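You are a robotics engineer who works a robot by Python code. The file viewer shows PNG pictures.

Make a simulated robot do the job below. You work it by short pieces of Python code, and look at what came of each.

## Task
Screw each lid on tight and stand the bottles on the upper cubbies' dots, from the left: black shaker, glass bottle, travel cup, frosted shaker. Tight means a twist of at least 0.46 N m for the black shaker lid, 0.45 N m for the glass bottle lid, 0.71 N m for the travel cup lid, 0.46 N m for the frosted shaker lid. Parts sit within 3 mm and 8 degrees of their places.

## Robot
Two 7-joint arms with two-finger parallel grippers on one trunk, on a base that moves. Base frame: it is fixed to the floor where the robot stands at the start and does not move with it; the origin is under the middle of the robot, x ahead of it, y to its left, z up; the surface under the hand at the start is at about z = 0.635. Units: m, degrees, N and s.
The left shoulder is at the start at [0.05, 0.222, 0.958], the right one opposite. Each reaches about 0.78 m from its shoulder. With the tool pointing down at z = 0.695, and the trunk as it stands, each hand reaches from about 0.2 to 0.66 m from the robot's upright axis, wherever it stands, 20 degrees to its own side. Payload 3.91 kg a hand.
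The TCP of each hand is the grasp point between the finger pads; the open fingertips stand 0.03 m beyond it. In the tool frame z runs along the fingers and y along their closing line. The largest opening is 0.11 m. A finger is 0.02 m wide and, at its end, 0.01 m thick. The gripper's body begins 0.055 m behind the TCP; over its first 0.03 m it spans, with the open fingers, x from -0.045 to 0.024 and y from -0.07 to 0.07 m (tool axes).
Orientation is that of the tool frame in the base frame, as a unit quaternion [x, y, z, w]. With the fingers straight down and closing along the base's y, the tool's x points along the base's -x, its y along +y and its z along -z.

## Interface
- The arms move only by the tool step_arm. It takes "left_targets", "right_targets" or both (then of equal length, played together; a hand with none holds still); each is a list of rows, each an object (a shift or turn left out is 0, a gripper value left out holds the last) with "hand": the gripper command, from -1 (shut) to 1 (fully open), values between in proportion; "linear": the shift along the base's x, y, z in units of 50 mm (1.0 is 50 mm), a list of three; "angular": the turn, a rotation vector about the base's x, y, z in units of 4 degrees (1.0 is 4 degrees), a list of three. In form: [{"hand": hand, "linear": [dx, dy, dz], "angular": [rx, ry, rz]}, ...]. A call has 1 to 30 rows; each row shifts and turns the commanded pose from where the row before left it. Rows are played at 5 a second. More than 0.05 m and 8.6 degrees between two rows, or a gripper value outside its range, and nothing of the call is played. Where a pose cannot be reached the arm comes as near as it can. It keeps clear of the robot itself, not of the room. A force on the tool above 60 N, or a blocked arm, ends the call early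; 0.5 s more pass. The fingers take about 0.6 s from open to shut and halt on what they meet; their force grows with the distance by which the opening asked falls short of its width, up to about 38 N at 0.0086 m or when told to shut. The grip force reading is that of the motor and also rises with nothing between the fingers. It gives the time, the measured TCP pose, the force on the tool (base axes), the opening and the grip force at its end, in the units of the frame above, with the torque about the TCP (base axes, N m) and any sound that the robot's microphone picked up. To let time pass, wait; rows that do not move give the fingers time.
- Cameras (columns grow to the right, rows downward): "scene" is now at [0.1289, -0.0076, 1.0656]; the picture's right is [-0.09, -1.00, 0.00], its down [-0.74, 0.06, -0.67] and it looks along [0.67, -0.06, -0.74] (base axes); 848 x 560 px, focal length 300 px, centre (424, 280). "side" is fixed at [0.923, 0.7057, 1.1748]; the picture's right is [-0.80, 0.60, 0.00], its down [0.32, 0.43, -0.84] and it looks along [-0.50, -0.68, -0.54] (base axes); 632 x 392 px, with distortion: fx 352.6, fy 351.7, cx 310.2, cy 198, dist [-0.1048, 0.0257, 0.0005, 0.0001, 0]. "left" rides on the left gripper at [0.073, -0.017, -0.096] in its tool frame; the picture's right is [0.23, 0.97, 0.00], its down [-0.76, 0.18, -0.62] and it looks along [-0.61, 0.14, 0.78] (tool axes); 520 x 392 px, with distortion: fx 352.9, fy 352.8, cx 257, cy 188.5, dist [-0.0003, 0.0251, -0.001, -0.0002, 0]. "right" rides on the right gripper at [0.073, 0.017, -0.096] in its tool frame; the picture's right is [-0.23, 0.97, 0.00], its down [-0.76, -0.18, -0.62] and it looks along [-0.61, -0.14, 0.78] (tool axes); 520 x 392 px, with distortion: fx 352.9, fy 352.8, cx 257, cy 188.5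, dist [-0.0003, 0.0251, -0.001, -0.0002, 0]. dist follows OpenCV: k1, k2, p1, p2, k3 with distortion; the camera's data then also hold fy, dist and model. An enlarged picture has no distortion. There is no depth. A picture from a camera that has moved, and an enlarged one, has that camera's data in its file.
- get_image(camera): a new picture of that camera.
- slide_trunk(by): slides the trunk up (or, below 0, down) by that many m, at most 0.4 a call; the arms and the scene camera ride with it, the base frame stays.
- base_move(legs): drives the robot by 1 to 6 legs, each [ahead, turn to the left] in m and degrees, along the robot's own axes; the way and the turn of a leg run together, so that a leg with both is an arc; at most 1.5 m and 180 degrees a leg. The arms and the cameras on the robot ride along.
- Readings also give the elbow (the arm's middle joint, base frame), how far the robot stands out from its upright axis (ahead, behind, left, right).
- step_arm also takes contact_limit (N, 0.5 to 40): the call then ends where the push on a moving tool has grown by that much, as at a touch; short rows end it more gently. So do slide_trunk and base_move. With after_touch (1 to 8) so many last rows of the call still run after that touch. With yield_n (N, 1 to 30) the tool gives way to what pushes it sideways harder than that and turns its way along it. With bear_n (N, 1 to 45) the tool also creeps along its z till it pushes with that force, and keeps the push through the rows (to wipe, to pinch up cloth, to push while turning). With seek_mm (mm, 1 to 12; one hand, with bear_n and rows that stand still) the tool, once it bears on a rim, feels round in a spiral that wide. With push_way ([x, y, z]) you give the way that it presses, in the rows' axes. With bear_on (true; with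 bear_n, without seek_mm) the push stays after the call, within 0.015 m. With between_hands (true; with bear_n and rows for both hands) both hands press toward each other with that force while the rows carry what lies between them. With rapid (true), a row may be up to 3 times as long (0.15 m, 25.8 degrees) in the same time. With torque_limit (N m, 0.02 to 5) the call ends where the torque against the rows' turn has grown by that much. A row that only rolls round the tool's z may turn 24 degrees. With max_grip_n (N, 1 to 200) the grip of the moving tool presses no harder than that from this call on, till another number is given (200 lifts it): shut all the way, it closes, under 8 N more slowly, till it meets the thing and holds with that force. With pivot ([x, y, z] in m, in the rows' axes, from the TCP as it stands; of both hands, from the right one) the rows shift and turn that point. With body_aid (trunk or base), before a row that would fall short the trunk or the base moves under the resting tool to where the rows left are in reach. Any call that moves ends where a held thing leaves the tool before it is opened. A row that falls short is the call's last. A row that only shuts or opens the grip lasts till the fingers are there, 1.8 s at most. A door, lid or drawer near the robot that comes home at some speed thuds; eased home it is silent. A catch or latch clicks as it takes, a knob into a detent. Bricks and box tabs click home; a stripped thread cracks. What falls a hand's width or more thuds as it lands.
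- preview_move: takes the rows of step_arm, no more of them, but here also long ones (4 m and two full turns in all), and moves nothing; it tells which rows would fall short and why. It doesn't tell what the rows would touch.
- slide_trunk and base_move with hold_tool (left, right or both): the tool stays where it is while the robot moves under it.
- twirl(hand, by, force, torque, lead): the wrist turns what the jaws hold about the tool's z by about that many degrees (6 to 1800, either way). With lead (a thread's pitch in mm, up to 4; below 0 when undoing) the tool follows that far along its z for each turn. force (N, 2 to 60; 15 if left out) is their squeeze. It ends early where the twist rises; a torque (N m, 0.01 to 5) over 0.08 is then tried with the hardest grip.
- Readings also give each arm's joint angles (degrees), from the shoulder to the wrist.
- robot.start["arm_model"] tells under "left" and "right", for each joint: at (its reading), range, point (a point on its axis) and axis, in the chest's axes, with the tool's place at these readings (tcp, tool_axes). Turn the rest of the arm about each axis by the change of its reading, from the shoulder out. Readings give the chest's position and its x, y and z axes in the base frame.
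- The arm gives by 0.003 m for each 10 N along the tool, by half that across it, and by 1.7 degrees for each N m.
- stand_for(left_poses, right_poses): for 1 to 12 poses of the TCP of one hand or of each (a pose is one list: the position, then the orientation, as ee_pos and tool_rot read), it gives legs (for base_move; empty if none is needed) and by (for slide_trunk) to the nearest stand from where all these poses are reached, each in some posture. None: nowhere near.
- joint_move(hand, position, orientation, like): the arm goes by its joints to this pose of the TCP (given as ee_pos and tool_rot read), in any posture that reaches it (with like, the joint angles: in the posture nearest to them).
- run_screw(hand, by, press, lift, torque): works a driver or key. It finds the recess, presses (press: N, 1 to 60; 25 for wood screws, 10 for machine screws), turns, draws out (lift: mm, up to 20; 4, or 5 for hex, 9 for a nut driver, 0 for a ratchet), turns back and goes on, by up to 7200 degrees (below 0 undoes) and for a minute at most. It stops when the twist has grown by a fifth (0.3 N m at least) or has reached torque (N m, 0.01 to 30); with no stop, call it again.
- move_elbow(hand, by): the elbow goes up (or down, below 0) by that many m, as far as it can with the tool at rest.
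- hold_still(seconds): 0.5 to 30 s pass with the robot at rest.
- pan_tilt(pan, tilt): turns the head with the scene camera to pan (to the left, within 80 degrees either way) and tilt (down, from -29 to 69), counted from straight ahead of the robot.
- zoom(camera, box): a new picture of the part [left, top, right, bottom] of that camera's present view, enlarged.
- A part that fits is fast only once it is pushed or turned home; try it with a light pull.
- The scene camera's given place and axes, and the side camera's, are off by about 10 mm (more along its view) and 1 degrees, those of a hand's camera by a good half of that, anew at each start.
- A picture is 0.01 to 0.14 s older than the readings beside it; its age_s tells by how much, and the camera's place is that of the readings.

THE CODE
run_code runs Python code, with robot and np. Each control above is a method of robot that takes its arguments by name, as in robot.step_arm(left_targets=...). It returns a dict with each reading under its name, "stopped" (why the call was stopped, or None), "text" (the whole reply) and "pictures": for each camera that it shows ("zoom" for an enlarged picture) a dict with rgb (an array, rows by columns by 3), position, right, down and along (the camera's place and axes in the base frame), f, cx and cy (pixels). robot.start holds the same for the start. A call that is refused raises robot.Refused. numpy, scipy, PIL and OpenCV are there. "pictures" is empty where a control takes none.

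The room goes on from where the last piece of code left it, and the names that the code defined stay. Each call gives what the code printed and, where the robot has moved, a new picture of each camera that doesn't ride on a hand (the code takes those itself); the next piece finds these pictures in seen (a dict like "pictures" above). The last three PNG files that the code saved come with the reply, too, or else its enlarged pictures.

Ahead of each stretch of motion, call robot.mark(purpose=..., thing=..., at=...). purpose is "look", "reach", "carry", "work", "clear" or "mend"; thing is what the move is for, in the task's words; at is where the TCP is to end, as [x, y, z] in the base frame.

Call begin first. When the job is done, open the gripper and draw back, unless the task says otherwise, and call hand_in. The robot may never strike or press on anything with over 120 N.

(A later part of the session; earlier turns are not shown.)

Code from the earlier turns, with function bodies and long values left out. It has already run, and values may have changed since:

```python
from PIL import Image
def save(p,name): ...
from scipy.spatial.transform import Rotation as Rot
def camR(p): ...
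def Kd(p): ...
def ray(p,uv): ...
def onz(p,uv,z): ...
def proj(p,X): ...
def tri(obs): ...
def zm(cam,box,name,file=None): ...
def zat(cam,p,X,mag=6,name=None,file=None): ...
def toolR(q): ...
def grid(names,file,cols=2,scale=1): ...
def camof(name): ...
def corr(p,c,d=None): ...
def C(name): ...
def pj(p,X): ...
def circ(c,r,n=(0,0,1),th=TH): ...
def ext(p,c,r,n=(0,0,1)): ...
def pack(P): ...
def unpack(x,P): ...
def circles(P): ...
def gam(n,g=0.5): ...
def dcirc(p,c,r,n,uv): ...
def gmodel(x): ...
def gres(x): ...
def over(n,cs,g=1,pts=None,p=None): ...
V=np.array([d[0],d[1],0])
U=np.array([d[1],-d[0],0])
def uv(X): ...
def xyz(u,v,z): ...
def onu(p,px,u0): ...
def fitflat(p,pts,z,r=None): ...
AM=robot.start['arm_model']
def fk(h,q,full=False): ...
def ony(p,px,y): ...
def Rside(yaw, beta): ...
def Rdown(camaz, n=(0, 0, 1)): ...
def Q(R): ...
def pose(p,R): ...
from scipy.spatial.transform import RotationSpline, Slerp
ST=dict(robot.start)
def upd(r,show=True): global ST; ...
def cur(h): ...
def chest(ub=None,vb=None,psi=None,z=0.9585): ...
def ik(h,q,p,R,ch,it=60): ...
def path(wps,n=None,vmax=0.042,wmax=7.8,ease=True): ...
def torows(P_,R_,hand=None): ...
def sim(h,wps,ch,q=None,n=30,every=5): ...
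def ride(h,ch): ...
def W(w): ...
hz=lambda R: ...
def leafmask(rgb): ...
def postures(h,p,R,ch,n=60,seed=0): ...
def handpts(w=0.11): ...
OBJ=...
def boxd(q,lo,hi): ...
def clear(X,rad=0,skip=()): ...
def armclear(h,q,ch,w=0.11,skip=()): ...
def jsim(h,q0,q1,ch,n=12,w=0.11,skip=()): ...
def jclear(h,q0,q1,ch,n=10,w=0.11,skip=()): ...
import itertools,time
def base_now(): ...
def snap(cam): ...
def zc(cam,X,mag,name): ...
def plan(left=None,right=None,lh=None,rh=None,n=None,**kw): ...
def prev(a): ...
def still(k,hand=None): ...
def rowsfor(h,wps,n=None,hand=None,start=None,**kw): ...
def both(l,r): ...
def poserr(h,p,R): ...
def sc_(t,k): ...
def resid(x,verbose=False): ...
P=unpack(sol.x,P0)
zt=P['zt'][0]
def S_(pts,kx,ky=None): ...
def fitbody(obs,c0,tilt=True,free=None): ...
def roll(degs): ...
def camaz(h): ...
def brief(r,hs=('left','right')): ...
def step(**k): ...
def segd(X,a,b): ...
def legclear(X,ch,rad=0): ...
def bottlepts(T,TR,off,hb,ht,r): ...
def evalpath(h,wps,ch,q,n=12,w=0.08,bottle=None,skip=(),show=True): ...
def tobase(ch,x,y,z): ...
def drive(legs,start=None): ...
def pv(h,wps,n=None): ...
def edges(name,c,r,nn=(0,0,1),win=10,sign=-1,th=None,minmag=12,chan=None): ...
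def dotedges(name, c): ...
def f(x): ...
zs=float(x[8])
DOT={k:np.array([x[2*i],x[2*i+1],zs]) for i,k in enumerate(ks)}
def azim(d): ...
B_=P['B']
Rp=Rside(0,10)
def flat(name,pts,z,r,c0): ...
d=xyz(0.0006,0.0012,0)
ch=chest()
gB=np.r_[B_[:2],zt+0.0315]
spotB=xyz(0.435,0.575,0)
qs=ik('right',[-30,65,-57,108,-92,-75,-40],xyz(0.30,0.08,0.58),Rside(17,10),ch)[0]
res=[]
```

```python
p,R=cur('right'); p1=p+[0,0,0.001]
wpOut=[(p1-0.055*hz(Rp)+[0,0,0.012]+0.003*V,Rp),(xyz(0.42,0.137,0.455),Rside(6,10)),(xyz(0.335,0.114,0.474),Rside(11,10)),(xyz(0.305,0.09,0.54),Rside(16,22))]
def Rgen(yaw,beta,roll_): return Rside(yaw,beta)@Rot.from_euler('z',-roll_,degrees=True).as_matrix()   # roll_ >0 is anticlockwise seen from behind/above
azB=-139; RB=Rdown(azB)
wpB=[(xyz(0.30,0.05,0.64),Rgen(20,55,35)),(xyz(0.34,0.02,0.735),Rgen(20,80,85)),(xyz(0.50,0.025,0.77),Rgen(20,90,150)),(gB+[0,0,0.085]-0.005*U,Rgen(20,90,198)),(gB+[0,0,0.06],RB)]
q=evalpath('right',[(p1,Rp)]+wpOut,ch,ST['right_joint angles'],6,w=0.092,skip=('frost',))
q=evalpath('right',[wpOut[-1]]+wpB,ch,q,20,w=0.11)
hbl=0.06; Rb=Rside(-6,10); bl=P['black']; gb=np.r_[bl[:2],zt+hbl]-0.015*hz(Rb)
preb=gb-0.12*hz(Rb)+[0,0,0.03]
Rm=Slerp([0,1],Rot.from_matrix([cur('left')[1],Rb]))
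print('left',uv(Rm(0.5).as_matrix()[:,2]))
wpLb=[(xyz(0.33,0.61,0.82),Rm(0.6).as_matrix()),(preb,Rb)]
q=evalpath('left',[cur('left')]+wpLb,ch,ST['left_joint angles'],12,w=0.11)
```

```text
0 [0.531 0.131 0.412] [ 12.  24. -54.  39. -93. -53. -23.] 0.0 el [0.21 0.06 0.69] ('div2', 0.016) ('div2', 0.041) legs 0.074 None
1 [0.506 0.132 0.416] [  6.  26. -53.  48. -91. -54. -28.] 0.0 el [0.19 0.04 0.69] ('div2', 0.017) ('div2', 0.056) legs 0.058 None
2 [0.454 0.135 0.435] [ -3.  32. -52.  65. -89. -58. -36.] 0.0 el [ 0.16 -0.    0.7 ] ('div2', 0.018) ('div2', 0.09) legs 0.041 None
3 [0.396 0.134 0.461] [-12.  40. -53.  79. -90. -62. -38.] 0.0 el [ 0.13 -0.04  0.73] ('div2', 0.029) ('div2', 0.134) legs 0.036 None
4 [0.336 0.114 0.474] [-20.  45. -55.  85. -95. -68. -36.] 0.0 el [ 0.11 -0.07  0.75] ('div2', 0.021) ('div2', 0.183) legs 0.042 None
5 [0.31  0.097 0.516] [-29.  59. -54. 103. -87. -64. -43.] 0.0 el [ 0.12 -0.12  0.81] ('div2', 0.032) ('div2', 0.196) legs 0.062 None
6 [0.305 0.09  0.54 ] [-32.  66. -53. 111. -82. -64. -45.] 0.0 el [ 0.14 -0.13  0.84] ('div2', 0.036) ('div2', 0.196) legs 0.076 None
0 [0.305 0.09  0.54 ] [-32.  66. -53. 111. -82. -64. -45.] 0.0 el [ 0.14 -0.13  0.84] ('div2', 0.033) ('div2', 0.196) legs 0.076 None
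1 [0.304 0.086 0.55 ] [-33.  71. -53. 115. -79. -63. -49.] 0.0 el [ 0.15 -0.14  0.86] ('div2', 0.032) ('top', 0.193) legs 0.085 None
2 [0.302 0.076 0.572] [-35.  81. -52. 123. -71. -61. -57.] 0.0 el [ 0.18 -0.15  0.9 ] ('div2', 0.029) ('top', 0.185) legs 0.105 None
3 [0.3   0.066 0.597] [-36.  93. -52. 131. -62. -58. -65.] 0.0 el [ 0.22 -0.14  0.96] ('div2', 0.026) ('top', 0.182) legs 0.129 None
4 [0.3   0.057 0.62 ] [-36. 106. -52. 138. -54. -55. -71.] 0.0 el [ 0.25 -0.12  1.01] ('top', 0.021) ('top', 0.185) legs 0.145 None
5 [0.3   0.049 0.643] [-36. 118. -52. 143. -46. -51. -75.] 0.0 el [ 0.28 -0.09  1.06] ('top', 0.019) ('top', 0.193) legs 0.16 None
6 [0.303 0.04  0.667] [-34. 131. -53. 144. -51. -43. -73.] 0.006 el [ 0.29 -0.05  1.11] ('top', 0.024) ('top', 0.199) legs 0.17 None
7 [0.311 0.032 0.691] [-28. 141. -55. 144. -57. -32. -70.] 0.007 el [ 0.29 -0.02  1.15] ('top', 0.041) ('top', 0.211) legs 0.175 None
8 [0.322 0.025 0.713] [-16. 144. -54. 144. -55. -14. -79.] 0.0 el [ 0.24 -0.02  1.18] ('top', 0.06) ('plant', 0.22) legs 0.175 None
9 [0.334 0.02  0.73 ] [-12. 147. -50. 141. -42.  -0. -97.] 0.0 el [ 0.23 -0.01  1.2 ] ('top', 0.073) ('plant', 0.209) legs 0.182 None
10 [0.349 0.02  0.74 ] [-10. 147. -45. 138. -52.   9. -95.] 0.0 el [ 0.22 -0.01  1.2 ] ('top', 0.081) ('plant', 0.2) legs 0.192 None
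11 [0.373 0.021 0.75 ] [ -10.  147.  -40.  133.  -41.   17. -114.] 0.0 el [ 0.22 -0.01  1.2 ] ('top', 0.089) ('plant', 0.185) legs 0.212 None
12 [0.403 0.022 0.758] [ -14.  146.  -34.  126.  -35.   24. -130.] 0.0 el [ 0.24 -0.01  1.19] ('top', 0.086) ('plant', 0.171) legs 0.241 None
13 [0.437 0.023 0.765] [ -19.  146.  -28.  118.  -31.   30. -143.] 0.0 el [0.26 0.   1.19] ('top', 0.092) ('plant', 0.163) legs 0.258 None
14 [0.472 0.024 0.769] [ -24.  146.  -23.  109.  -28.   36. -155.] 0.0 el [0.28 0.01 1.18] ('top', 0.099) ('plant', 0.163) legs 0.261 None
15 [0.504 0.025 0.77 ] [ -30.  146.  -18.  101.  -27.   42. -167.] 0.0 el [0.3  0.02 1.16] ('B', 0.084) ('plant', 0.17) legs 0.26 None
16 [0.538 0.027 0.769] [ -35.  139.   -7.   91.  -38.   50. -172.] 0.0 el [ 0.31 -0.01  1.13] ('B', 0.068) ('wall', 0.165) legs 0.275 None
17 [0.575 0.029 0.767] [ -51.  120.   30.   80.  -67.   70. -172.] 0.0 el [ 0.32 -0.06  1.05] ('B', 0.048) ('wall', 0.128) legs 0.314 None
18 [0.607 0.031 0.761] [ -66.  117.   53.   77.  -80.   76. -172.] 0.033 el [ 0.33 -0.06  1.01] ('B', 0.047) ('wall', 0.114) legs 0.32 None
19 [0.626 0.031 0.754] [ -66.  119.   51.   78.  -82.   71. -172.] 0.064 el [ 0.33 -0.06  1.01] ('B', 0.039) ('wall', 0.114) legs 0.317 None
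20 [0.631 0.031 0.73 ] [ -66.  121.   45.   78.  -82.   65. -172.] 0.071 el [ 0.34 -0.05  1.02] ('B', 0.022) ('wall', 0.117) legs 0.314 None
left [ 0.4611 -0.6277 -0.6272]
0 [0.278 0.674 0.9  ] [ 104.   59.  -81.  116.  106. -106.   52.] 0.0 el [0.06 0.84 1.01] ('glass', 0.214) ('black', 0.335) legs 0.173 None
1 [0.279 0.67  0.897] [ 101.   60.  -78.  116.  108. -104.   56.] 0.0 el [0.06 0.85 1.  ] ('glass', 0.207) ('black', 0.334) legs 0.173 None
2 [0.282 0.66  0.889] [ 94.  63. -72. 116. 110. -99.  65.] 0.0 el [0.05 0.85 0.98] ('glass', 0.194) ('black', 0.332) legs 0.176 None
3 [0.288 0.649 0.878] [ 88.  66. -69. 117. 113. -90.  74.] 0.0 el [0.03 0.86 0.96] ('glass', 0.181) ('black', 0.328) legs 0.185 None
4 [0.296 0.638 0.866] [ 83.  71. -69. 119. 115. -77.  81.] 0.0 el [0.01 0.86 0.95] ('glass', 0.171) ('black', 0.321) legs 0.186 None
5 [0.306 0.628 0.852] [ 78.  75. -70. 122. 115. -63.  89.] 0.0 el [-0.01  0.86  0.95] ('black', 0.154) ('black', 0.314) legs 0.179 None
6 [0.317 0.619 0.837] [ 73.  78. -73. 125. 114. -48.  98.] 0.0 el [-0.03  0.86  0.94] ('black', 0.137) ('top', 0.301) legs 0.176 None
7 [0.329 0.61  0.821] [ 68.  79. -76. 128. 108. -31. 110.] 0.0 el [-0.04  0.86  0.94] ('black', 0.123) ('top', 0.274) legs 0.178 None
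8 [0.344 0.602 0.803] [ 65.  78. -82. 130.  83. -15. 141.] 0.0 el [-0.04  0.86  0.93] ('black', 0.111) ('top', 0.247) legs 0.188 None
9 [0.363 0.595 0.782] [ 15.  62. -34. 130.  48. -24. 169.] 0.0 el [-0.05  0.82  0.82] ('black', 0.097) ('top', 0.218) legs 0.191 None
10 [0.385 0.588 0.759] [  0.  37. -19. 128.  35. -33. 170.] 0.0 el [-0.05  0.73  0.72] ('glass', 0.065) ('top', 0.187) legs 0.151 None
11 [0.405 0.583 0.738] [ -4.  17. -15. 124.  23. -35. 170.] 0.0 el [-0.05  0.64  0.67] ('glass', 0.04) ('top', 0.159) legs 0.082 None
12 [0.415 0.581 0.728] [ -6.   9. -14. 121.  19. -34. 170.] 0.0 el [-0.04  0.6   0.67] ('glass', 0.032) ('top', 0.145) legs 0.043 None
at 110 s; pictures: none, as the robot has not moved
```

```python
azB=72; RB=Rdown(azB)
q0=ik('right',[-20,45,-55,85,-95,-68,-36],*wpOut[2],ch)[0]
cands={
'a':[(xyz(0.315,0.03,0.50),Rgen(18,35,0)),(xyz(0.315,-0.07,0.58),Rgen(25,70,5)),(xyz(0.33,-0.09,0.69),Rgen(25,88,15)),(xyz(0.47,-0.02,0.75),Rgen(25,90,35)),(gB+[0,0,0.07],RB)],
'b':[(xyz(0.315,0.06,0.49),Rgen(15,45,0)),(xyz(0.315,0.02,0.55),Rgen(25,85,5)),(xyz(0.33,0.0,0.69),Rgen(25,90,15)),(xyz(0.47,0.01,0.75),Rgen(25,90,35)),(gB+[0,0,0.07],RB)],
'c':[(xyz(0.315,0.03,0.52),Rgen(35,15,0)),(xyz(0.315,-0.03,0.62),Rgen(65,25,0)),(xyz(0.35,-0.02,0.72),Rgen(72,45,0)),(xyz(0.49,0.02,0.76),Rgen(72,75,0)),(gB+[0,0,0.07],RB)],
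'd':[(xyz(0.315,0.06,0.53),Rgen(30,12,0)),(xyz(0.315,0.02,0.65),Rgen(55,15,0)),(xyz(0.40,0.03,0.73),Rgen(68,35,0)),(xyz(0.55,0.035,0.76),Rgen(72,70,0)),(gB+[0,0,0.07],RB)]}
for k,w_ in cands.items():
    print(k,path([wpOut[2]]+w_)); evalpath('right',[wpOut[2]]+w_,ch,q0,12,w=0.10)
```

```text
a 21
0 [0.335 0.114 0.474] [-20.  45. -55.  85. -95. -68. -36.] 0.0 el [ 0.11 -0.07  0.75] ('div2', 0.017) ('div2', 0.183) legs 0.042 None
1 [0.329 0.095 0.478] [-23.  51. -55.  90. -91. -64. -37.] 0.0 el [ 0.12 -0.09  0.77] ('div2', 0.014) ('div2', 0.182) legs 0.06 None
2 [0.318 0.055 0.49 ] [-28.  64. -54. 100. -82. -56. -38.] 0.0 el [ 0.14 -0.13  0.83] ('div2', 0.029) ('div2', 0.178) legs 0.1 None
3 [0.315 0.012 0.509] [-32.  80. -53. 108. -72. -47. -37.] 0.0 el [ 0.18 -0.15  0.9 ] ('div2', 0.061) ('top', 0.153) legs 0.149 None
4 [ 0.315 -0.033  0.535] [-33.  96. -54. 113. -66. -37. -33.] 0.0 el [ 0.22 -0.14  0.97] ('top', 0.039) ('top', 0.128) legs 0.198 None
5 [ 0.315 -0.066  0.572] [-32. 112. -56. 116. -67. -24. -24.] 0.0 el [ 0.26 -0.11  1.04] ('top', 0.038) ('top', 0.121) legs 0.235 None
6 [ 0.32  -0.084  0.638] [-24. 128. -60. 121. -99. -10.  10.] 0.0 el [ 0.26 -0.07  1.11] ('top', 0.019) ('plant', 0.147) legs 0.269 None
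7 [ 0.34  -0.086  0.704] [ -29.  146.  -56.  121. -149.  -18.   63.] 0.0 el [0.29 0.   1.16] ('top', 0.037) ('plant', 0.112) legs 0.265 None
8 [ 0.401 -0.054  0.737] [ -29.  147.  -47.  115. -164.  -25.   79.] 0.028 el [0.29 0.01 1.17] ('top', 0.048) ('plant', 0.097) legs 0.262 None
9 [ 0.468 -0.021  0.75 ] [ -35.  147.  -37.  105. -164.  -33.   81.] 0.049 el [0.31 0.02 1.15] ('top', 0.049) ('plant', 0.083) legs 0.26 None
10 [0.54  0.005 0.749] [ -45.  147.  -28.   88. -164.  -42.   84.] 0.057 el [0.34 0.03 1.12] ('B', 0.025) ('plant', 0.093) legs 0.261 None
11 [0.602 0.024 0.744] [ -56.  147.  -22.   70. -164.  -52.   86.] 0.063 el [0.37 0.04 1.08] ('B', 0.002) ('plant', 0.121) legs 0.265 None
12 [0.631 0.031 0.74 ] [ -63.  147.  -19.   58. -164.  -58.   87.] 0.066 el [0.38 0.05 1.06] ('B', 0.007) ('wall', 0.092) legs 0.269 None
b 23
0 [0.335 0.114 0.474] [-20.  45. -55.  85. -95. -68. -36.] 0.0 el [ 0.11 -0.07  0.75] ('div2', 0.017) ('div2', 0.183) legs 0.042 None
1 [0.33  0.103 0.475] [-23.  50. -54.  90. -89. -63. -39.] 0.0 el [ 0.12 -0.09  0.77] ('div2', 0.014) ('div2', 0.182) legs 0.052 None
2 [0.32  0.081 0.48 ] [-27.  60. -52. 101. -75. -54. -46.] 0.0 el [ 0.13 -0.12  0.81] ('div2', 0.022) ('div2', 0.173) legs 0.074 None
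3 [0.315 0.06  0.49 ] [-28.  72. -51. 112. -54. -45. -56.] 0.0 el [ 0.16 -0.14  0.86] ('div2', 0.033) ('top', 0.147) legs 0.101 None
4 [0.315 0.044 0.504] [-22.  83. -52. 118. -28. -35. -75.] 0.0 el [ 0.2  -0.14  0.91] ('top', 0.026) ('top', 0.111) legs 0.126 None
5 [0.315 0.03  0.527] [ -16.   91.  -52.  122.   13.  -31. -109.] 0.0 el [ 0.21 -0.14  0.95] ('top', -0.002) ('top', 0.085) legs 0.143 None
6 [0.316 0.015 0.572] [ -17.  101.  -43.  125.   50.  -33. -140.] 0.0 el [ 0.23 -0.13  1.  ] ('top', 0.017) ('top', 0.094) legs 0.168 None
7 [0.323 0.003 0.655] [ -18.  126.  -42.  133.   74.  -20. -155.] 0.0 el [ 0.25 -0.08  1.11] ('top', 0.018) ('top', 0.163) legs 0.212 None
8 [0.365 0.002 0.721] [  -0.  124.  -38.  133.   87.  -41. -172.] 0.026 el [ 0.24 -0.06  1.15] ('top', 0.049) ('plant', 0.196) legs 0.25 None
9 [0.444 0.008 0.748] [  -8.  113.  -14.  123.   87.  -59. -172.] 0.061 el [ 0.25 -0.08  1.12] ('top', 0.062) ('plant', 0.183) legs 0.284 None
10 [0.527 0.016 0.749] [ -28.  114.    5.  112.   83.  -58. -172.] 0.095 el [ 0.27 -0.07  1.1 ] ('B', 0.046) ('plant', 0.169) legs 0.305 None
11 [0.598 0.026 0.745] [ -41.  144.   -8.  104.   90.  -21. -172.] 0.102 el [0.33 0.02 1.13] ('B', 0.026) ('B', 0.169) legs 0.265 None
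12 [0.631 0.031 0.74 ] [ -46.  147.   -9.   99.   88.  -14. -172.] 0.11 el [0.35 0.04 1.12] ('B', 0.016) ('B', 0.152) legs 0.259 None
c 19
0 [0.335 0.114 0.474] [-20.  45. -55.  85. -95. -68. -36.] 0.0 el [ 0.11 -0.07  0.75] ('div2', 0.017) ('div2', 0.183) legs 0.042 None
1 [0.329 0.093 0.481] [-22.  51. -57.  86. -98. -67. -32.] 0.0 el [ 0.12 -0.09  0.77] ('div2', 0.011) ('div2', 0.182) legs 0.066 None
2 [0.318 0.054 0.501] [ -24.   63.  -60.   88. -105.  -66.  -22.] 0.0 el [ 0.14 -0.12  0.82] ('div2', 0.019) ('top', 0.182) legs 0.113 None
3 [0.315 0.019 0.531] [ -24.   75.  -63.   88. -114.  -66.  -11.] 0.0 el [ 0.17 -0.14  0.87] ('div2', 0.033) ('top', 0.159) legs 0.153 None
4 [ 0.315 -0.013  0.569] [ -24.   86.  -65.   89. -124.  -67.   -2.] 0.0 el [ 0.2  -0.15  0.92] ('top', 0.041) ('top', 0.128) legs 0.188 None
5 [ 0.315 -0.03   0.615] [ -25.   98.  -65.   92. -134.  -69.    4.] 0.0 el [ 0.22 -0.14  0.98] ('top', 0.004) ('top', 0.104) legs 0.216 None
6 [ 0.327 -0.027  0.677] [ -25.  117.  -66.  105. -133.  -63.    5.] 0.0 el [ 0.25 -0.1   1.07] ('top', 0.014) ('top', 0.135) legs 0.246 None
7 [ 0.357 -0.018  0.725] [ -25.  134.  -62.  113. -133.  -56.   14.] 0.0 el [ 0.27 -0.05  1.14] ('top', 0.058) ('plant', 0.097) legs 0.275 None
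8 [0.412 0.001 0.749] [ -24.  144.  -49.  114. -141.  -43.   35.] 0.0 el [ 0.27 -0.01  1.17] ('top', 0.079) ('plant', 0.086) legs 0.269 None
9 [0.478 0.018 0.76 ] [ -28.  147.  -33.  105. -164.  -37.   68.] 0.002 el [0.29 0.01 1.17] ('B', 0.058) ('plant', 0.104) legs 0.26 None
10 [0.546 0.027 0.757] [ -42.  147.  -25.   89. -164.  -43.   77.] 0.033 el [0.33 0.03 1.13] ('B', 0.019) ('plant', 0.112) legs 0.26 None
11 [0.604 0.031 0.747] [ -55.  147.  -21.   70. -164.  -52.   84.] 0.056 el [0.37 0.04 1.09] ('B', 0.005) ('wall', 0.12) legs 0.264 None
12 [0.631 0.031 0.74 ] [ -63.  147.  -19.   58. -164.  -58.   87.] 0.066 el [0.38 0.05 1.06] ('B', 0.007) ('wall', 0.092) legs 0.269 None
d 18
0 [0.335 0.114 0.474] [-20.  45. -55.  85. -95. -68. -36.] 0.0 el [ 0.11 -0.07  0.75] ('div2', 0.017) ('div2', 0.183) legs 0.042 None
1 [0.328 0.099 0.485] [-22.  51. -57.  87. -97. -67. -33.] 0.0 el [ 0.12 -0.09  0.77] ('div2', 0.012) ('div2', 0.184) legs 0.061 None
2 [0.316 0.07  0.515] [ -25.   63.  -59.   92. -103.  -67.  -26.] 0.0 el [ 0.14 -0.12  0.82] ('div2', 0.015) ('top', 0.185) legs 0.099 None
3 [0.315 0.044 0.563] [ -27.   77.  -61.   98. -110.  -68.  -18.] 0.0 el [ 0.17 -0.14  0.88] ('div2', 0.018) ('top', 0.163) legs 0.145 None
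4 [0.315 0.024 0.622] [ -29.   93.  -62.  103. -117.  -72.  -11.] 0.0 el [ 0.21 -0.14  0.96] ('top', 0.005) ('top', 0.141) legs 0.183 None
5 [0.323 0.021 0.673] [ -30.  109.  -63.  110. -120.  -72.   -6.] 0.0 el [ 0.25 -0.12  1.03] ('top', 0.016) ('top', 0.132) legs 0.212 None
6 [0.37  0.027 0.715] [ -29.  125.  -57.  114. -121.  -64.    5.] 0.0 el [ 0.27 -0.08  1.09] ('top', 0.054) ('plant', 0.132) legs 0.254 None
7 [0.42  0.031 0.737] [ -32.  136.  -49.  111. -123.  -58.   18.] 0.0 el [ 0.29 -0.03  1.13] ('top', 0.072) ('plant', 0.083) legs 0.287 None
8 [0.47  0.033 0.75 ] [ -32.  142.  -40.  106. -132.  -49.   36.] 0.0 el [ 0.3  -0.    1.15] ('B', 0.057) ('plant', 0.069) legs 0.271 None
9 [0.522 0.035 0.759] [ -35.  145.  -29.   96. -152.  -44.   61.] 0.0 el [0.31 0.01 1.15] ('B', 0.038) ('plant', 0.093) legs 0.265 None
10 [0.571 0.035 0.758] [ -45.  147.  -22.   82. -164.  -47.   78.] 0.013 el [0.34 0.03 1.12] ('B', 0.031) ('plant', 0.129) legs 0.26 None
11 [0.612 0.033 0.747] [ -56.  147.  -20.   67. -164.  -53.   84.] 0.049 el [0.37 0.04 1.08] ('B', 0.008) ('wall', 0.112) legs 0.265 None
12 [0.631 0.031 0.74 ] [ -63.  147.  -19.   58. -164.  -58.   87.] 0.066 el [0.38 0.05 1.06] ('B', 0.007) ('wall', 0.092) legs 0.269 None
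at 110 s; pictures: none, as the robot has not moved
```

```python
cands={
'e':[(xyz(0.315,0.16,0.53),Rgen(15,30,0)),(xyz(0.315,0.24,0.62),Rgen(20,55,5)),(xyz(0.34,0.26,0.72),Rgen(25,75,15)),(xyz(0.48,0.17,0.76),Rgen(25,90,35)),(gB+[0,0,0.07],RB)],
'f':[(xyz(0.315,0.17,0.54),Rgen(30,20,0)),(xyz(0.315,0.27,0.63),Rgen(55,25,0)),(xyz(0.38,0.29,0.73),Rgen(68,45,0)),(xyz(0.52,0.17,0.77),Rgen(72,80,0)),(gB+[0,0,0.07],RB)],
'g':[(xyz(0.315,0.15,0.55),Rgen(25,30,10)),(xyz(0.315,0.20,0.65),Rgen(35,45,25)),(xyz(0.40,0.21,0.73),Rgen(45,60,25)),(xyz(0.53,0.12,0.76),Rgen(55,85,15)),(gB+[0,0,0.07],RB)]}
for k,w_ in cands.items():
    print(k,path([wpOut[2]]+w_)); evalpath('right',[wpOut[2]]+w_,ch,q0,16,w=0.10)
```

```text
e 20
0 [0.335 0.114 0.474] [-20.  45. -55.  85. -95. -68. -36.] 0.0 el [ 0.11 -0.07  0.75] ('div2', 0.017) ('div2', 0.183) legs 0.042 None
1 [0.329 0.122 0.484] [-22.  48. -55.  92. -91. -65. -41.] 0.0 el [ 0.11 -0.08  0.76] ('div2', 0.027) ('div2', 0.186) legs 0.037 None
2 [0.319 0.14  0.507] [-26.  53. -53. 105. -79. -59. -54.] 0.0 el [ 0.12 -0.1   0.78] ('div2', 0.048) ('top', 0.187) legs 0.033 None
3 [0.315 0.165 0.536] [-26.  57. -51. 120. -61. -57. -72.] 0.0 el [ 0.13 -0.11  0.8 ] ('div2', 0.073) ('top', 0.173) legs 0.046 None
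4 [0.315 0.199 0.568] [-21.  58. -51. 131. -39. -61. -94.] 0.0 el [ 0.14 -0.11  0.8 ] ('top', 0.058) ('top', 0.161) legs 0.052 None
5 [0.315 0.231 0.602] [ -11.   55.  -51.  140.  -17.  -72. -112.] 0.0 el [ 0.16 -0.09  0.78] ('top', 0.035) ('top', 0.162) legs 0.037 None
6 [0.316 0.246 0.641] [   0.   52.  -49.  144.    4.  -86. -124.] 0.016 el [ 0.2  -0.07  0.77] ('top', 0.015) ('top', 0.164) legs 0.051 None
7 [0.325 0.256 0.687] [  15.   47.  -44.  144.   28. -103. -132.] 0.025 el [ 0.25 -0.04  0.76] ('top', 0.014) ('top', 0.132) legs 0.088 None
8 [0.34 0.26 0.72] [  31.   47.  -44.  144.   49. -110. -133.] 0.004 el [ 0.29 -0.02  0.79] ('top', 0.054) ('top', 0.12) legs 0.11 None
9 [0.378 0.242 0.741] [  36.   50.  -38.  137.   63. -110. -146.] 0.0 el [ 0.31 -0.03  0.81] ('top', 0.075) ('top', 0.136) legs 0.159 None
10 [0.421 0.213 0.753] [  40.   54.  -35.  127.   70. -110. -161.] 0.0 el [ 0.31 -0.05  0.83] ('top', 0.083) ('top', 0.153) legs 0.206 None
11 [0.464 0.182 0.759] [  87.   67.  -89.  115.   87.  -88. -172.] 0.0 el [ 0.32 -0.08  0.95] ('top', 0.09) ('plant', 0.141) legs 0.256 None
12 [0.506 0.149 0.76 ] [ 107.   65. -113.  109.   90.  -81. -172.] 0.039 el [ 0.33 -0.07  0.99] ('B', 0.08) ('plant', 0.16) legs 0.287 None
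13 [0.547 0.115 0.758] [ 118.   63. -129.  104.   89.  -73. -172.] 0.073 el [ 0.32 -0.06  1.04] ('B', 0.049) ('plant', 0.173) legs 0.3 None
14 [0.586 0.078 0.753] [ 127.   58. -147.  100.   90.  -61. -172.] 0.099 el [ 0.33 -0.05  1.05] ('B', 0.036) ('wall', 0.182) legs 0.304 None
15 [0.617 0.046 0.745] [ 124.   59. -147.   95.   86.  -57. -172.] 0.122 el [ 0.33 -0.05  1.04] ('B', 0.032) ('wall', 0.167) legs 0.31 None
16 [0.631 0.031 0.74 ] [ 123.   59. -147.   92.   84.  -55. -172.] 0.131 el [ 0.33 -0.05  1.04] ('B', 0.027) ('wall', 0.16) legs 0.312 None
f 20
0 [0.335 0.114 0.474] [-20.  45. -55.  85. -95. -68. -36.] 0.0 el [ 0.11 -0.07  0.75] ('div2', 0.017) ('div2', 0.183) legs 0.042 None
1 [0.33  0.122 0.486] [-21.  48. -56.  90. -94. -65. -39.] 0.0 el [ 0.12 -0.08  0.76] ('div2', 0.028) ('div2', 0.184) legs 0.039 None
2 [0.32  0.144 0.511] [-23.  55. -57. 101. -92. -59. -44.] 0.0 el [ 0.13 -0.1   0.79] ('div2', 0.054) ('div2', 0.184) legs 0.036 None
3 [0.315 0.173 0.543] [-23.  62. -57. 112. -88. -51. -52.] 0.0 el [ 0.14 -0.12  0.81] ('top', 0.071) ('top', 0.17) legs 0.042 None
4 [0.315 0.214 0.575] [-20.  65. -56. 121. -81. -42. -62.] 0.0 el [ 0.16 -0.12  0.83] ('top', 0.04) ('top', 0.152) legs 0.055 None
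5 [0.315 0.256 0.609] [-14.  67. -56. 129. -67. -33. -77.] 0.0 el [ 0.18 -0.12  0.83] ('top', 0.009) ('top', 0.136) legs 0.073 None
6 [0.318 0.276 0.648] [  -3.   73.  -59.  137.  -39.  -28. -100.] 0.0 el [ 0.2  -0.13  0.86] ('top', 0.005) ('top', 0.133) legs 0.074 None
7 [0.344 0.286 0.694] [  23.   78.  -67.  144.    7.  -31. -130.] 0.0 el [ 0.24 -0.12  0.89] ('top', 0.03) ('top', 0.149) legs 0.103 None
8 [0.378 0.29  0.729] [  45.   77.  -69.  141.   51.  -39. -159.] 0.0 el [ 0.26 -0.11  0.91] ('top', 0.063) ('plant', 0.154) legs 0.144 None
9 [0.414 0.276 0.746] [  64.   74.  -76.  133.   71.  -51. -170.] 0.0 el [ 0.29 -0.1   0.92] ('top', 0.078) ('plant', 0.143) legs 0.184 None
10 [0.453 0.242 0.759] [ 132.   62. -146.  126.   89.  -39. -172.] 0.014 el [ 0.31 -0.07  1.05] ('top', 0.087) ('plant', 0.198) legs 0.222 None
11 [0.489 0.204 0.767] [ 125.   64. -135.  120.   90.  -55. -172.] 0.041 el [ 0.31 -0.07  1.03] ('top', 0.09) ('plant', 0.185) legs 0.255 None
12 [0.525 0.165 0.77 ] [ 122.   63. -132.  113.   89.  -64. -172.] 0.069 el [ 0.32 -0.06  1.05] ('top', 0.088) ('plant', 0.182) legs 0.278 None
13 [0.561 0.125 0.767] [ 127.   60. -142.  107.   90.  -61. -172.] 0.089 el [ 0.32 -0.06  1.05] ('B', 0.056) ('plant', 0.19) legs 0.292 None
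14 [0.594 0.084 0.758] [ 128.   59. -147.  101.   88.  -57. -172.] 0.109 el [ 0.32 -0.06  1.05] ('B', 0.041) ('plant', 0.185) legs 0.303 None
15 [0.62  0.048 0.746] [ 125.   59. -147.   95.   85.  -56. -172.] 0.125 el [ 0.33 -0.06  1.04] ('B', 0.033) ('wall', 0.168) legs 0.31 None
16 [0.631 0.031 0.74 ] [ 123.   59. -147.   92.   84.  -55. -172.] 0.131 el [ 0.33 -0.05  1.04] ('B', 0.027) ('wall', 0.16) legs 0.312 None
g 19
0 [0.335 0.114 0.474] [-20.  45. -55.  85. -95. -68. -36.] 0.0 el [ 0.11 -0.07  0.75] ('div2', 0.017) ('div2', 0.183) legs 0.042 None
1 [0.331 0.118 0.482] [-22.  48. -55.  90. -93. -65. -40.] 0.0 el [ 0.11 -0.08  0.76] ('div2', 0.023) ('div2', 0.184) legs 0.042 None
2 [0.323 0.127 0.502] [-24.  54. -55. 100. -88. -60. -49.] 0.0 el [ 0.12 -0.1   0.79] ('div2', 0.036) ('div2', 0.183) legs 0.043 None
3 [0.317 0.139 0.528] [-26.  62. -54. 112. -79. -55. -62.] 0.0 el [ 0.14 -0.12  0.82] ('div2', 0.051) ('top', 0.176) legs 0.048 None
4 [0.315 0.153 0.556] [-26.  68. -53. 122. -67. -51. -76.] 0.0 el [ 0.16 -0.13  0.85] ('top', 0.053) ('top', 0.164) legs 0.062 None
5 [0.315 0.172 0.589] [-23.  74. -53. 132. -52. -50. -93.] 0.0 el [ 0.17 -0.14  0.87] ('top', 0.023) ('top', 0.16) legs 0.078 None
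6 [0.315 0.191 0.624] [ -18.   78.  -52.  142.  -35.  -51. -111.] 0.0 el [ 0.19 -0.14  0.89] ('top', 0.006) ('top', 0.167) legs 0.084 None
7 [0.318 0.202 0.662] [  -7.   84.  -53.  144.  -15.  -49. -125.] 0.04 el [ 0.21 -0.14  0.91] ('top', -0.009) ('top', 0.155) legs 0.113 None
8 [0.35  0.207 0.699] [  10.   88.  -47.  144.   26.  -48. -148.] 0.044 el [ 0.22 -0.14  0.94] ('top', 0.026) ('top', 0.163) legs 0.152 None
9 [0.391 0.21  0.726] [  23.   83.  -41.  144.   52.  -59. -167.] 0.001 el [ 0.24 -0.13  0.92] ('top', 0.056) ('plant', 0.176) legs 0.163 None
10 [0.436 0.198 0.743] [ 131.   74. -145.  133.   74.  -51. -172.] 0.001 el [ 0.28 -0.11  1.01] ('top', 0.064) ('plant', 0.178) legs 0.214 None
11 [0.474 0.169 0.753] [ 134.   67. -147.  124.   83.  -55. -172.] 0.028 el [ 0.29 -0.09  1.04] ('top', 0.072) ('plant', 0.191) legs 0.248 None
12 [0.511 0.136 0.759] [ 133.   64. -147.  116.   88.  -59. -172.] 0.057 el [ 0.3  -0.08  1.05] ('B', 0.075) ('plant', 0.194) legs 0.273 None
13 [0.549 0.105 0.759] [ 131.   61. -147.  108.   89.  -61. -172.] 0.083 el [ 0.31 -0.07  1.05] ('B', 0.047) ('plant', 0.19) legs 0.292 None
14 [0.587 0.072 0.754] [ 128.   60. -147.  101.   87.  -59. -172.] 0.106 el [ 0.32 -0.06  1.05] ('B', 0.039) ('plant', 0.18) legs 0.305 None
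15 [0.617 0.045 0.745] [ 125.   59. -147.   95.   85.  -56. -172.] 0.124 el [ 0.33 -0.06  1.04] ('B', 0.032) ('wall', 0.169) legs 0.31 None
16 [0.631 0.031 0.74 ] [ 123.   59. -147.   92.   84.  -55. -172.] 0.131 el [ 0.33 -0.05  1.04] ('B', 0.027) ('wall', 0.16) legs 0.312 None
at 110 s; pictures: none, as the robot has not moved
```

```python
def score(h,wps,ch,q,n=24,w=0.1,skip=()):
    P_,R_=path(wps,n); em=0;cm=9;lm=9;jump=0; lo,hi=np.array(AM[h]['range']).T; mm=999
    for i in range(n+1):
        q2,e,el=ik(h,q,P_[i],R_[i].as_matrix(),ch); jump=max(jump,np.abs(q2-q).max()); q=q2
        T,TR,a,b=armclear(h,q,ch,w,skip); _,_,pts,_=fk(h,q,True); pts=pts@ch[1].T+ch[0]
        lm=min(lm,legclear(T+handpts(w)@TR.T,ch),legclear(np.linspace(pts[3],pts[5],7),ch,0.05)); em=max(em,e); cm=min(cm,a[1],b[1]); mm=min(mm,(q-lo).min(),(hi-q).min())
    return dict(err=round(em,3),clear=cm,legs=lm,jump=round(jump),margin=round(mm),q=q.round(0))
azB=-50; RB=Rdown(azB)
st=(xyz(0.34,0.125,0.478),Rside(9,10))
q0=ik('right',[-20,45,-55,85,-95,-68,-36],*st,ch)[0]
for v2,b1,b2,y2,u2 in itertools.product((0.25,0.31),(35,),(60,75),(15,-10),(0.305,)):
    w_=[(xyz(0.315,0.18,0.52),Rgen(8,b1,0)),(xyz(u2,v2-0.01,0.62),Rgen(y2,b2,0)),(xyz(0.35,v2,0.725),Rgen(y2-10,b2+13,0)),(xyz(0.49,0.17,0.765),Rdown(-35)),(gB+[0,0,0.07],RB)]
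    print(v2,b1,b2,y2,path([st]+w_),score('right',[st]+w_,ch,q0))
```

```text
0.25 35 60 15 22 {'err': np.float64(0.025), 'clear': 0.02, 'legs': 0.01, 'jump': 22, 'margin': 0, 'q': array([  52.,   37.,   -6.,   60.,   30., -113., -127.])}
0.25 35 60 -10 21 {'err': np.float64(0.081), 'clear': 0.02, 'legs': -0.068, 'jump': 31, 'margin': 0, 'q': array([  65.,    8.,   50.,   60.,  -45., -109., -162.])}
0.25 35 75 15 23 {'err': np.float64(0.0), 'clear': 0.02, 'legs': 0.01, 'jump': 18, 'margin': 2, 'q': array([  53.,   40.,  -11.,   60.,   35., -112., -125.])}
0.25 35 75 -10 22 {'err': np.float64(0.0), 'clear': 0.02, 'legs': 0.01, 'jump': 23, 'margin': 0, 'q': array([  52.,   35.,   -2.,   60.,   25., -114., -129.])}
0.31 35 60 15 22 {'err': np.float64(0.082), 'clear': 0.02, 'legs': -0.07, 'jump': 36, 'margin': 0, 'q': array([  65.,    7.,   51.,   60.,  -45., -109., -163.])}
0.31 35 60 -10 22 {'err': np.float64(0.088), 'clear': 0.02, 'legs': -0.072, 'jump': 20, 'margin': 0, 'q': array([  65.,    7.,   51.,   60.,  -45., -109., -163.])}
0.31 35 75 15 23 {'err': np.float64(0.0), 'clear': 0.02, 'legs': 0.013, 'jump': 25, 'margin': 1, 'q': array([  52.,   37.,   -4.,   60.,   28., -114., -128.])}
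0.31 35 75 -10 23 {'err': np.float64(0.117), 'clear': 0.02, 'legs': -0.069, 'jump': 36, 'margin': 0, 'q': array([  66.,    7.,   53.,   60.,  -47., -108., -163.])}
at 110 s; pictures: none, as the robot has not moved
```

```python
def rowsL(h,wps,start=None):
    w=[start or cur(h)]+list(wps); return torows(np.array([x[0] for x in w]),Rot.from_matrix(np.array([x[1] for x in w])))
wpOut=[(p1-0.055*hz(Rp)+[0,0,0.012]+0.003*V,Rp),(xyz(0.42,0.137,0.455),Rside(6,10)),(xyz(0.34,0.122,0.478),Rside(10,11))]
tail=[(gB,RB),(gB+[0,0,0.12],RB),(xyz(0.53,0.30,0.85),Rdown(5)),(spotB+[0,0,0.84],Rdown(60)),(spotB+[0,0,0.805],Rdown(60)),(spotB+[0,0,0.805],Rdown(-100)),(spotB+[0,0,0.805],Rdown(-260))]
def cand(v1,z1,b1,v2,b2,y2): return [(xyz(0.315,v1,z1),Rgen(10,b1,0)),(xyz(0.305,v2-0.01,0.62),Rgen(y2,b2,0)),(xyz(0.35,v2,0.725),Rgen(y2-10,min(b2+13,90),0)),(xyz(0.49,0.17,0.765),Rdown(-35)),(gB+[0,0,0.07],RB)]
for c_ in [(0.18,0.52,35,0.25,75,15),(0.15,0.53,40,0.22,80,15),(0.15,0.53,40,0.27,80,20),(0.14,0.53,40,0.18,80,15)]:
    w_=wpOut+cand(*c_); P_,R_=path([(p1,Rp)]+w_,23,ease=False)
    dense=[(P_[i],R_[i].as_matrix()) for i in range(1,24)]
    print(c_,score('right',[wpOut[-1]]+cand(*c_),ch,q0)); print('   ',robot.preview_move(right_targets=rowsL('right',dense+tail))['text'])
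```

```text
(0.18, 0.52, 35, 0.25, 75, 15) {'err': np.float64(0.0), 'clear': 0.02, 'legs': 0.015, 'jump': 18, 'margin': 2, 'q': array([  53.,   40.,  -12.,   60.,   36., -112., -124.])}
    right hand would fall short: row 7, 8, 9, 10, 11, 12, 13, 14, 15, 16, 17, 18 (row 7: the arm would meet the robot's body; short by 0.023 m and 6.0 degrees; another posture of the arm reaches the last pose; with body_aid the robot looks for a place from which the rows are in reach)
(0.15, 0.53, 40, 0.22, 80, 15) {'err': np.float64(0.0), 'clear': 0.02, 'legs': 0.033, 'jump': 15, 'margin': 1, 'q': array([  55.,   46.,  -24.,   60.,   48., -108., -120.])}
    every row is in reach
(0.15, 0.53, 40, 0.27, 80, 20) {'err': np.float64(0.0), 'clear': 0.02, 'legs': 0.035, 'jump': 16, 'margin': 2, 'q': array([  53.,   41.,  -13.,   60.,   37., -111., -124.])}
    every row is in reach
(0.14, 0.53, 40, 0.18, 80, 15) {'err': np.float64(0.005), 'clear': 0.02, 'legs': 0.035, 'jump': 16, 'margin': 0, 'q': array([  58.,   49.,  -32.,   60.,   55., -105., -117.])}
    every row is in reach
at 110 s; pictures: scene, side
```

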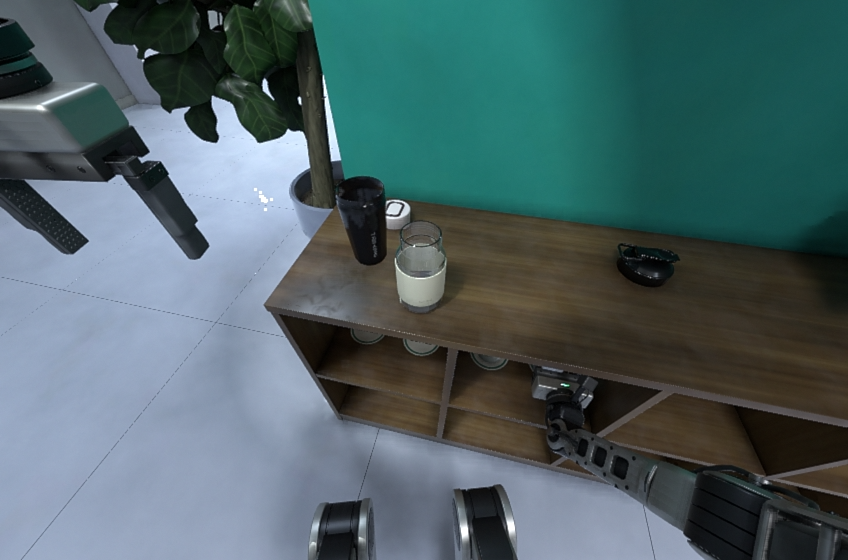

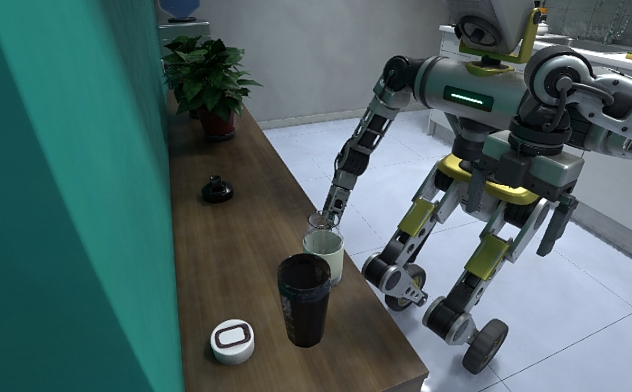

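```python
Rr=[{'linear':[0,0,0.02],'hand':W(0.092)}]+rowsfor('right',wpOut,start=(p1,Rp),vmax=0.036)
pl,Rl=cur('left')
wpL1=[(pl+[0,0,-0.01]+0.02*U,Rdown(135))]
wpL2=[(xyz(0.33,0.66,0.85),Rgen(20,88,45)),(xyz(0.36,0.64,0.79),Rgen(15,55,8)),(preb,Rb)]
q=evalpath('left',[(pl,Rl)]+wpL1+wpL2+[(gb,Rb)],ch,ST['left_joint angles'],16,w=0.10,skip=('black',))
print(path([wpL1[-1]]+wpL2))
P_,R_=path([(pl,Rl)]+wpL1+wpL2+[(gb,Rb)],28,ease=False); print(robot.preview_move(left_targets=torows(P_,R_))['text'])
```

```text
0 [0.278 0.674 0.9  ] [ 104.   59.  -81.  116.  106. -106.   52.] 0.0 el [0.06 0.84 1.01] ('glass', 0.217) ('black', 0.335) legs 0.173 None
1 [0.28  0.674 0.899] [ 104.   59.  -80.  116.  106. -106.   45.] 0.0 el [0.06 0.84 1.  ] ('glass', 0.219) ('black', 0.333) legs 0.181 None
2 [0.285 0.674 0.898] [ 103.   58.  -80.  115.  105. -106.   30.] 0.0 el [0.07 0.84 1.  ] ('glass', 0.225) ('black', 0.329) legs 0.203 None
3 [0.292 0.674 0.894] [ 101.   57.  -79.  114.  104. -106.   12.] 0.0 el [0.07 0.84 1.  ] ('top', 0.233) ('black', 0.322) legs 0.222 None
4 [0.299 0.674 0.889] [  99.   56.  -78.  113.  103. -106.   -6.] 0.0 el [0.08 0.84 1.  ] ('top', 0.224) ('black', 0.315) legs 0.23 None
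5 [0.306 0.673 0.883] [  98.   55.  -77.  112.  101. -106.  -23.] 0.0 el [0.08 0.84 0.99] ('top', 0.216) ('black', 0.305) legs 0.231 None
6 [0.314 0.669 0.873] [  95.   54.  -76.  112.   99. -105.  -40.] 0.0 el [0.09 0.84 0.98] ('top', 0.206) ('black', 0.293) legs 0.235 None
7 [0.322 0.665 0.862] [  93.   52.  -76.  111.   96. -104.  -57.] 0.0 el [0.1  0.83 0.98] ('glass', 0.185) ('black', 0.279) legs 0.246 None
8 [0.331 0.66  0.849] [  90.   51.  -75.  111.   93. -103.  -74.] 0.0 el [0.11 0.83 0.97] ('glass', 0.163) ('black', 0.265) legs 0.245 None
9 [0.339 0.655 0.832] [ 86.  52. -74. 119.  80. -99. -83.] 0.0 el [0.1  0.83 0.95] ('glass', 0.146) ('black', 0.258) legs 0.221 None
10 [0.349 0.648 0.81 ] [ 81.  54. -75. 126.  66. -92. -92.] 0.0 el [0.09 0.84 0.94] ('glass', 0.132) ('glass', 0.241) legs 0.197 None
11 [0.361 0.64  0.789] [  76.   56.  -79.  131.   50.  -83. -100.] 0.0 el [0.08 0.84 0.92] ('glass', 0.118) ('glass', 0.226) legs 0.177 None
12 [0.373 0.622 0.769] [ 68.  58. -84. 135.  24. -71. -98.] 0.0 el [0.06 0.84 0.9 ] ('glass', 0.093) ('glass', 0.214) legs 0.151 None
13 [0.39  0.598 0.748] [ 59.  56. -89. 132.  -6. -60. -92.] 0.0 el [0.06 0.83 0.87] ('glass', 0.063) ('top', 0.198) legs 0.138 None
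14 [0.421 0.579 0.725] [ 50.  51. -89. 120. -35. -48. -82.] 0.0 el [0.06 0.82 0.83] ('glass', 0.033) ('top', 0.138) legs 0.154 None
15 [0.498 0.57  0.706] [ 53.  39. -87. 102. -33. -41. -81.] 0.0 el [0.11 0.78 0.82] ('glass', 0.027) ('top', 0.07) legs 0.199 None
16 [0.535 0.568 0.698] [ 55.  33. -86.  92. -33. -37. -79.] 0.0 el [0.14 0.77 0.81] ('glass', 0.021) ('top', 0.046) legs 0.212 None
24
every row is in reach
at 110 s; pictures: scene, side
```

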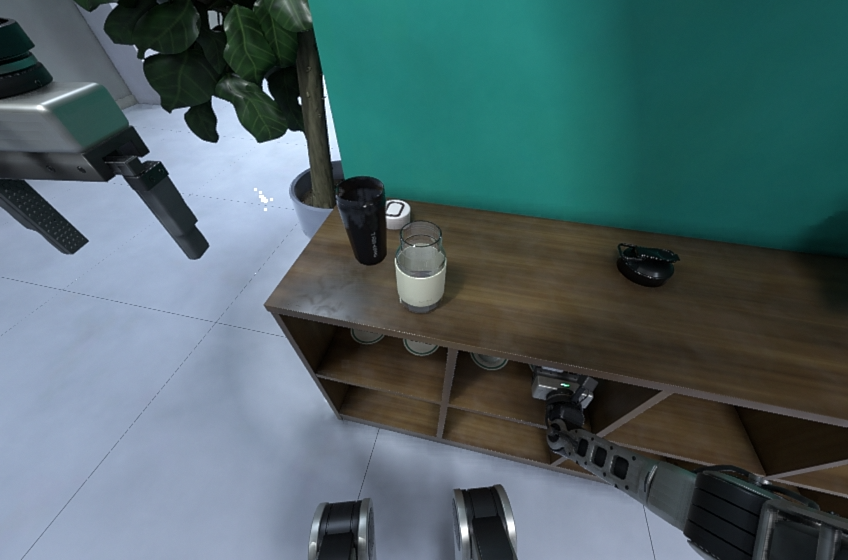

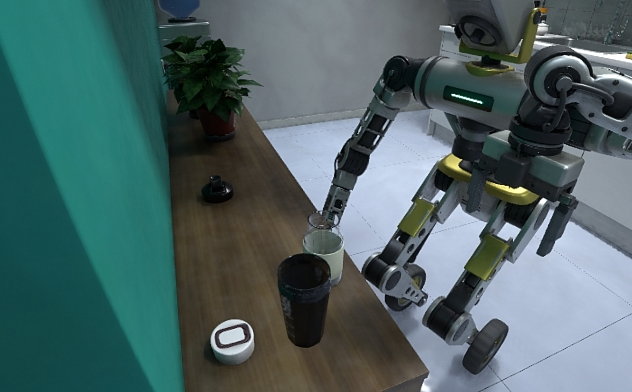

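```python
Rb=Rside(-10,10); gb=np.r_[bl[:2],zt+hbl]-0.015*hz(Rb); preb=gb-0.115*hz(Rb)+[0,0,0.028]
L=rowsfor('left',wpL1,n=len(Rr))
a=both(L,Rr); t=prev(a); assert 'every row' in t
robot.mark(purpose="clear",thing="frosted shaker",at=wpOut[-1][0].tolist())
r=step(**a)
zc('scene',DOT['frost'],5,'S21'); zc('right',DOT['frost'],1.5,'R21')
cs=[(DOT['frost'],0.05),(DOT['frost']+[0,0,.001],0.0358),(DOT['cup'],0.05),(DOT['cup']+[0,0,.004],0.0334)]
grid([over('S21',cs,0.7),over('R21',cs,0.7)],'d7.png',2)
```

```text
9 rows: every row is in reach
t 112.1 stopped: None
   left joints allow a turn about the tool's z of: [170.0, -180.0]
   right joints allow a turn about the tool's z of: [170.0, -80.0]
left uvz [0.2989 0.6738 0.8896] F [0.0, -0.8, 0.4] Fm None T [0.0, 0.06, -0.03] w 0.109 g 0.1 
   q [99.6, 56.0, -78.1, 112.4, 102.9, -106.2, -3.9] camaz 135.1 z [ 0.  0. -1.] elbow [0.079 0.839 0.996]
right uvz [0.341  0.1228 0.476 ] F [-1.0, 0.0, 0.0] Fm None T [0.03, 0.0, -0.02] w 0.092 g 0.2 
   q [-19.1, 45.1, -55.8, 86.8, -91.6, -66.9, -39.3] camaz 10.1 z [ 0.967  0.167 -0.19 ] elbow [ 0.116 -0.07   0.748]
at 112 s; pictures: scene, side, d7.png
```

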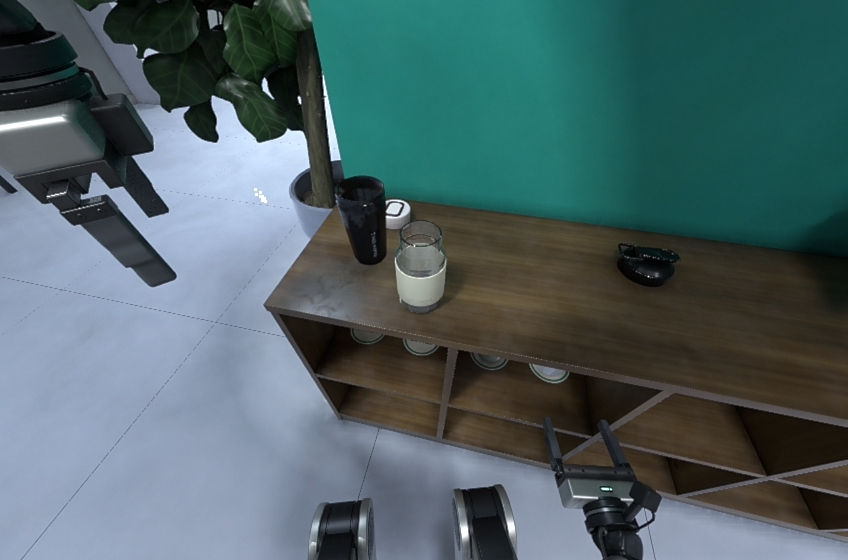

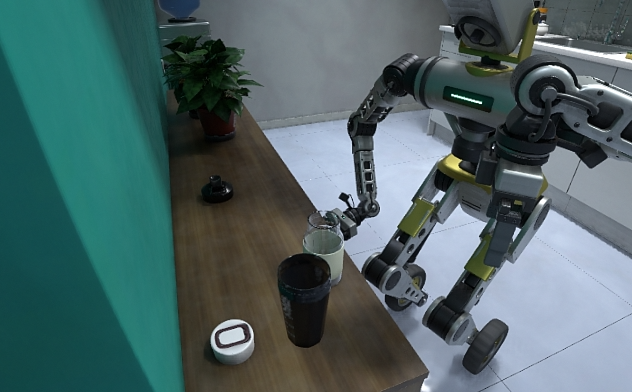

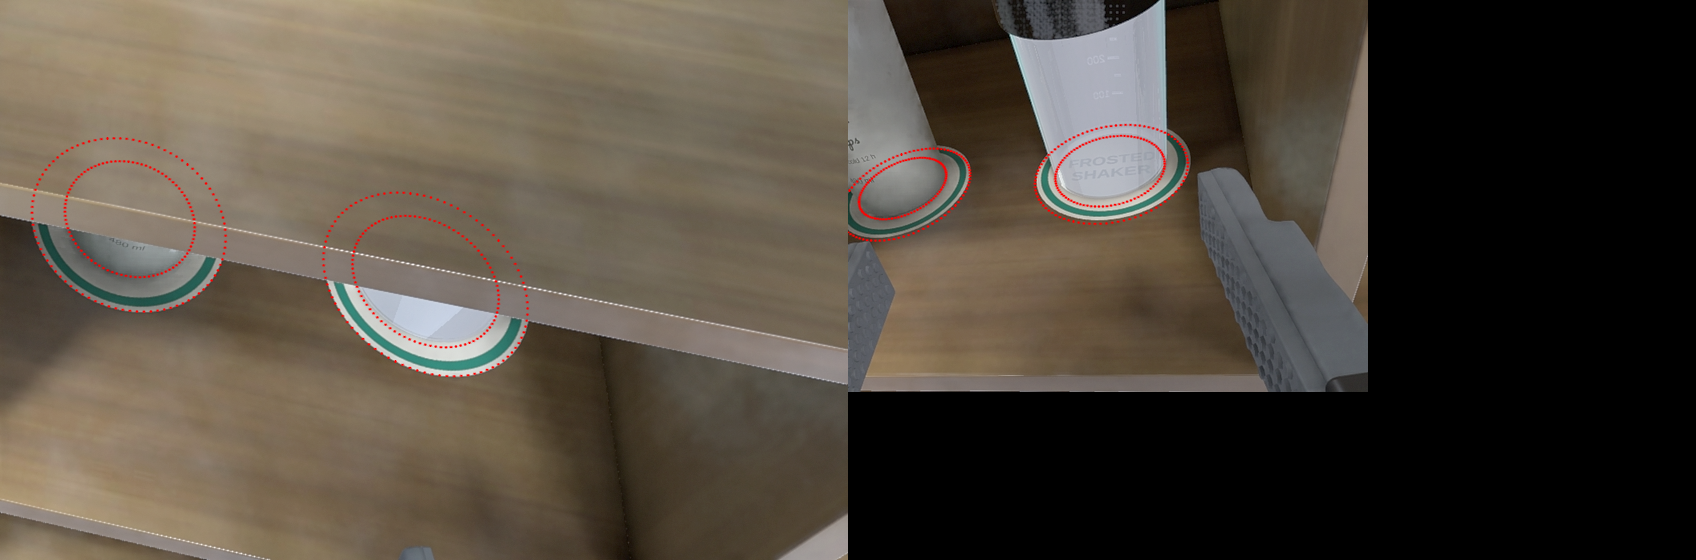

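```python
zc('right',DOT['frost']+[0,0,.005],4,'R21b'); zc('scene',DOT['frost']-0.03*U,12,'S21b'); zc('right',DOT['cup'],4,'R21c')
Image.fromarray(over('R21b',cs,1)).resize((1040,784),Image.LANCZOS).save('d8.png'); save({'rgb':over('S21b',cs,1)},'d9.png')
Image.fromarray(over('R21c',cs,1)).resize((1040,784),Image.LANCZOS).save('e1.png')
```

```text
at 112 s; pictures: d8.png, d9.png, e1.png
```

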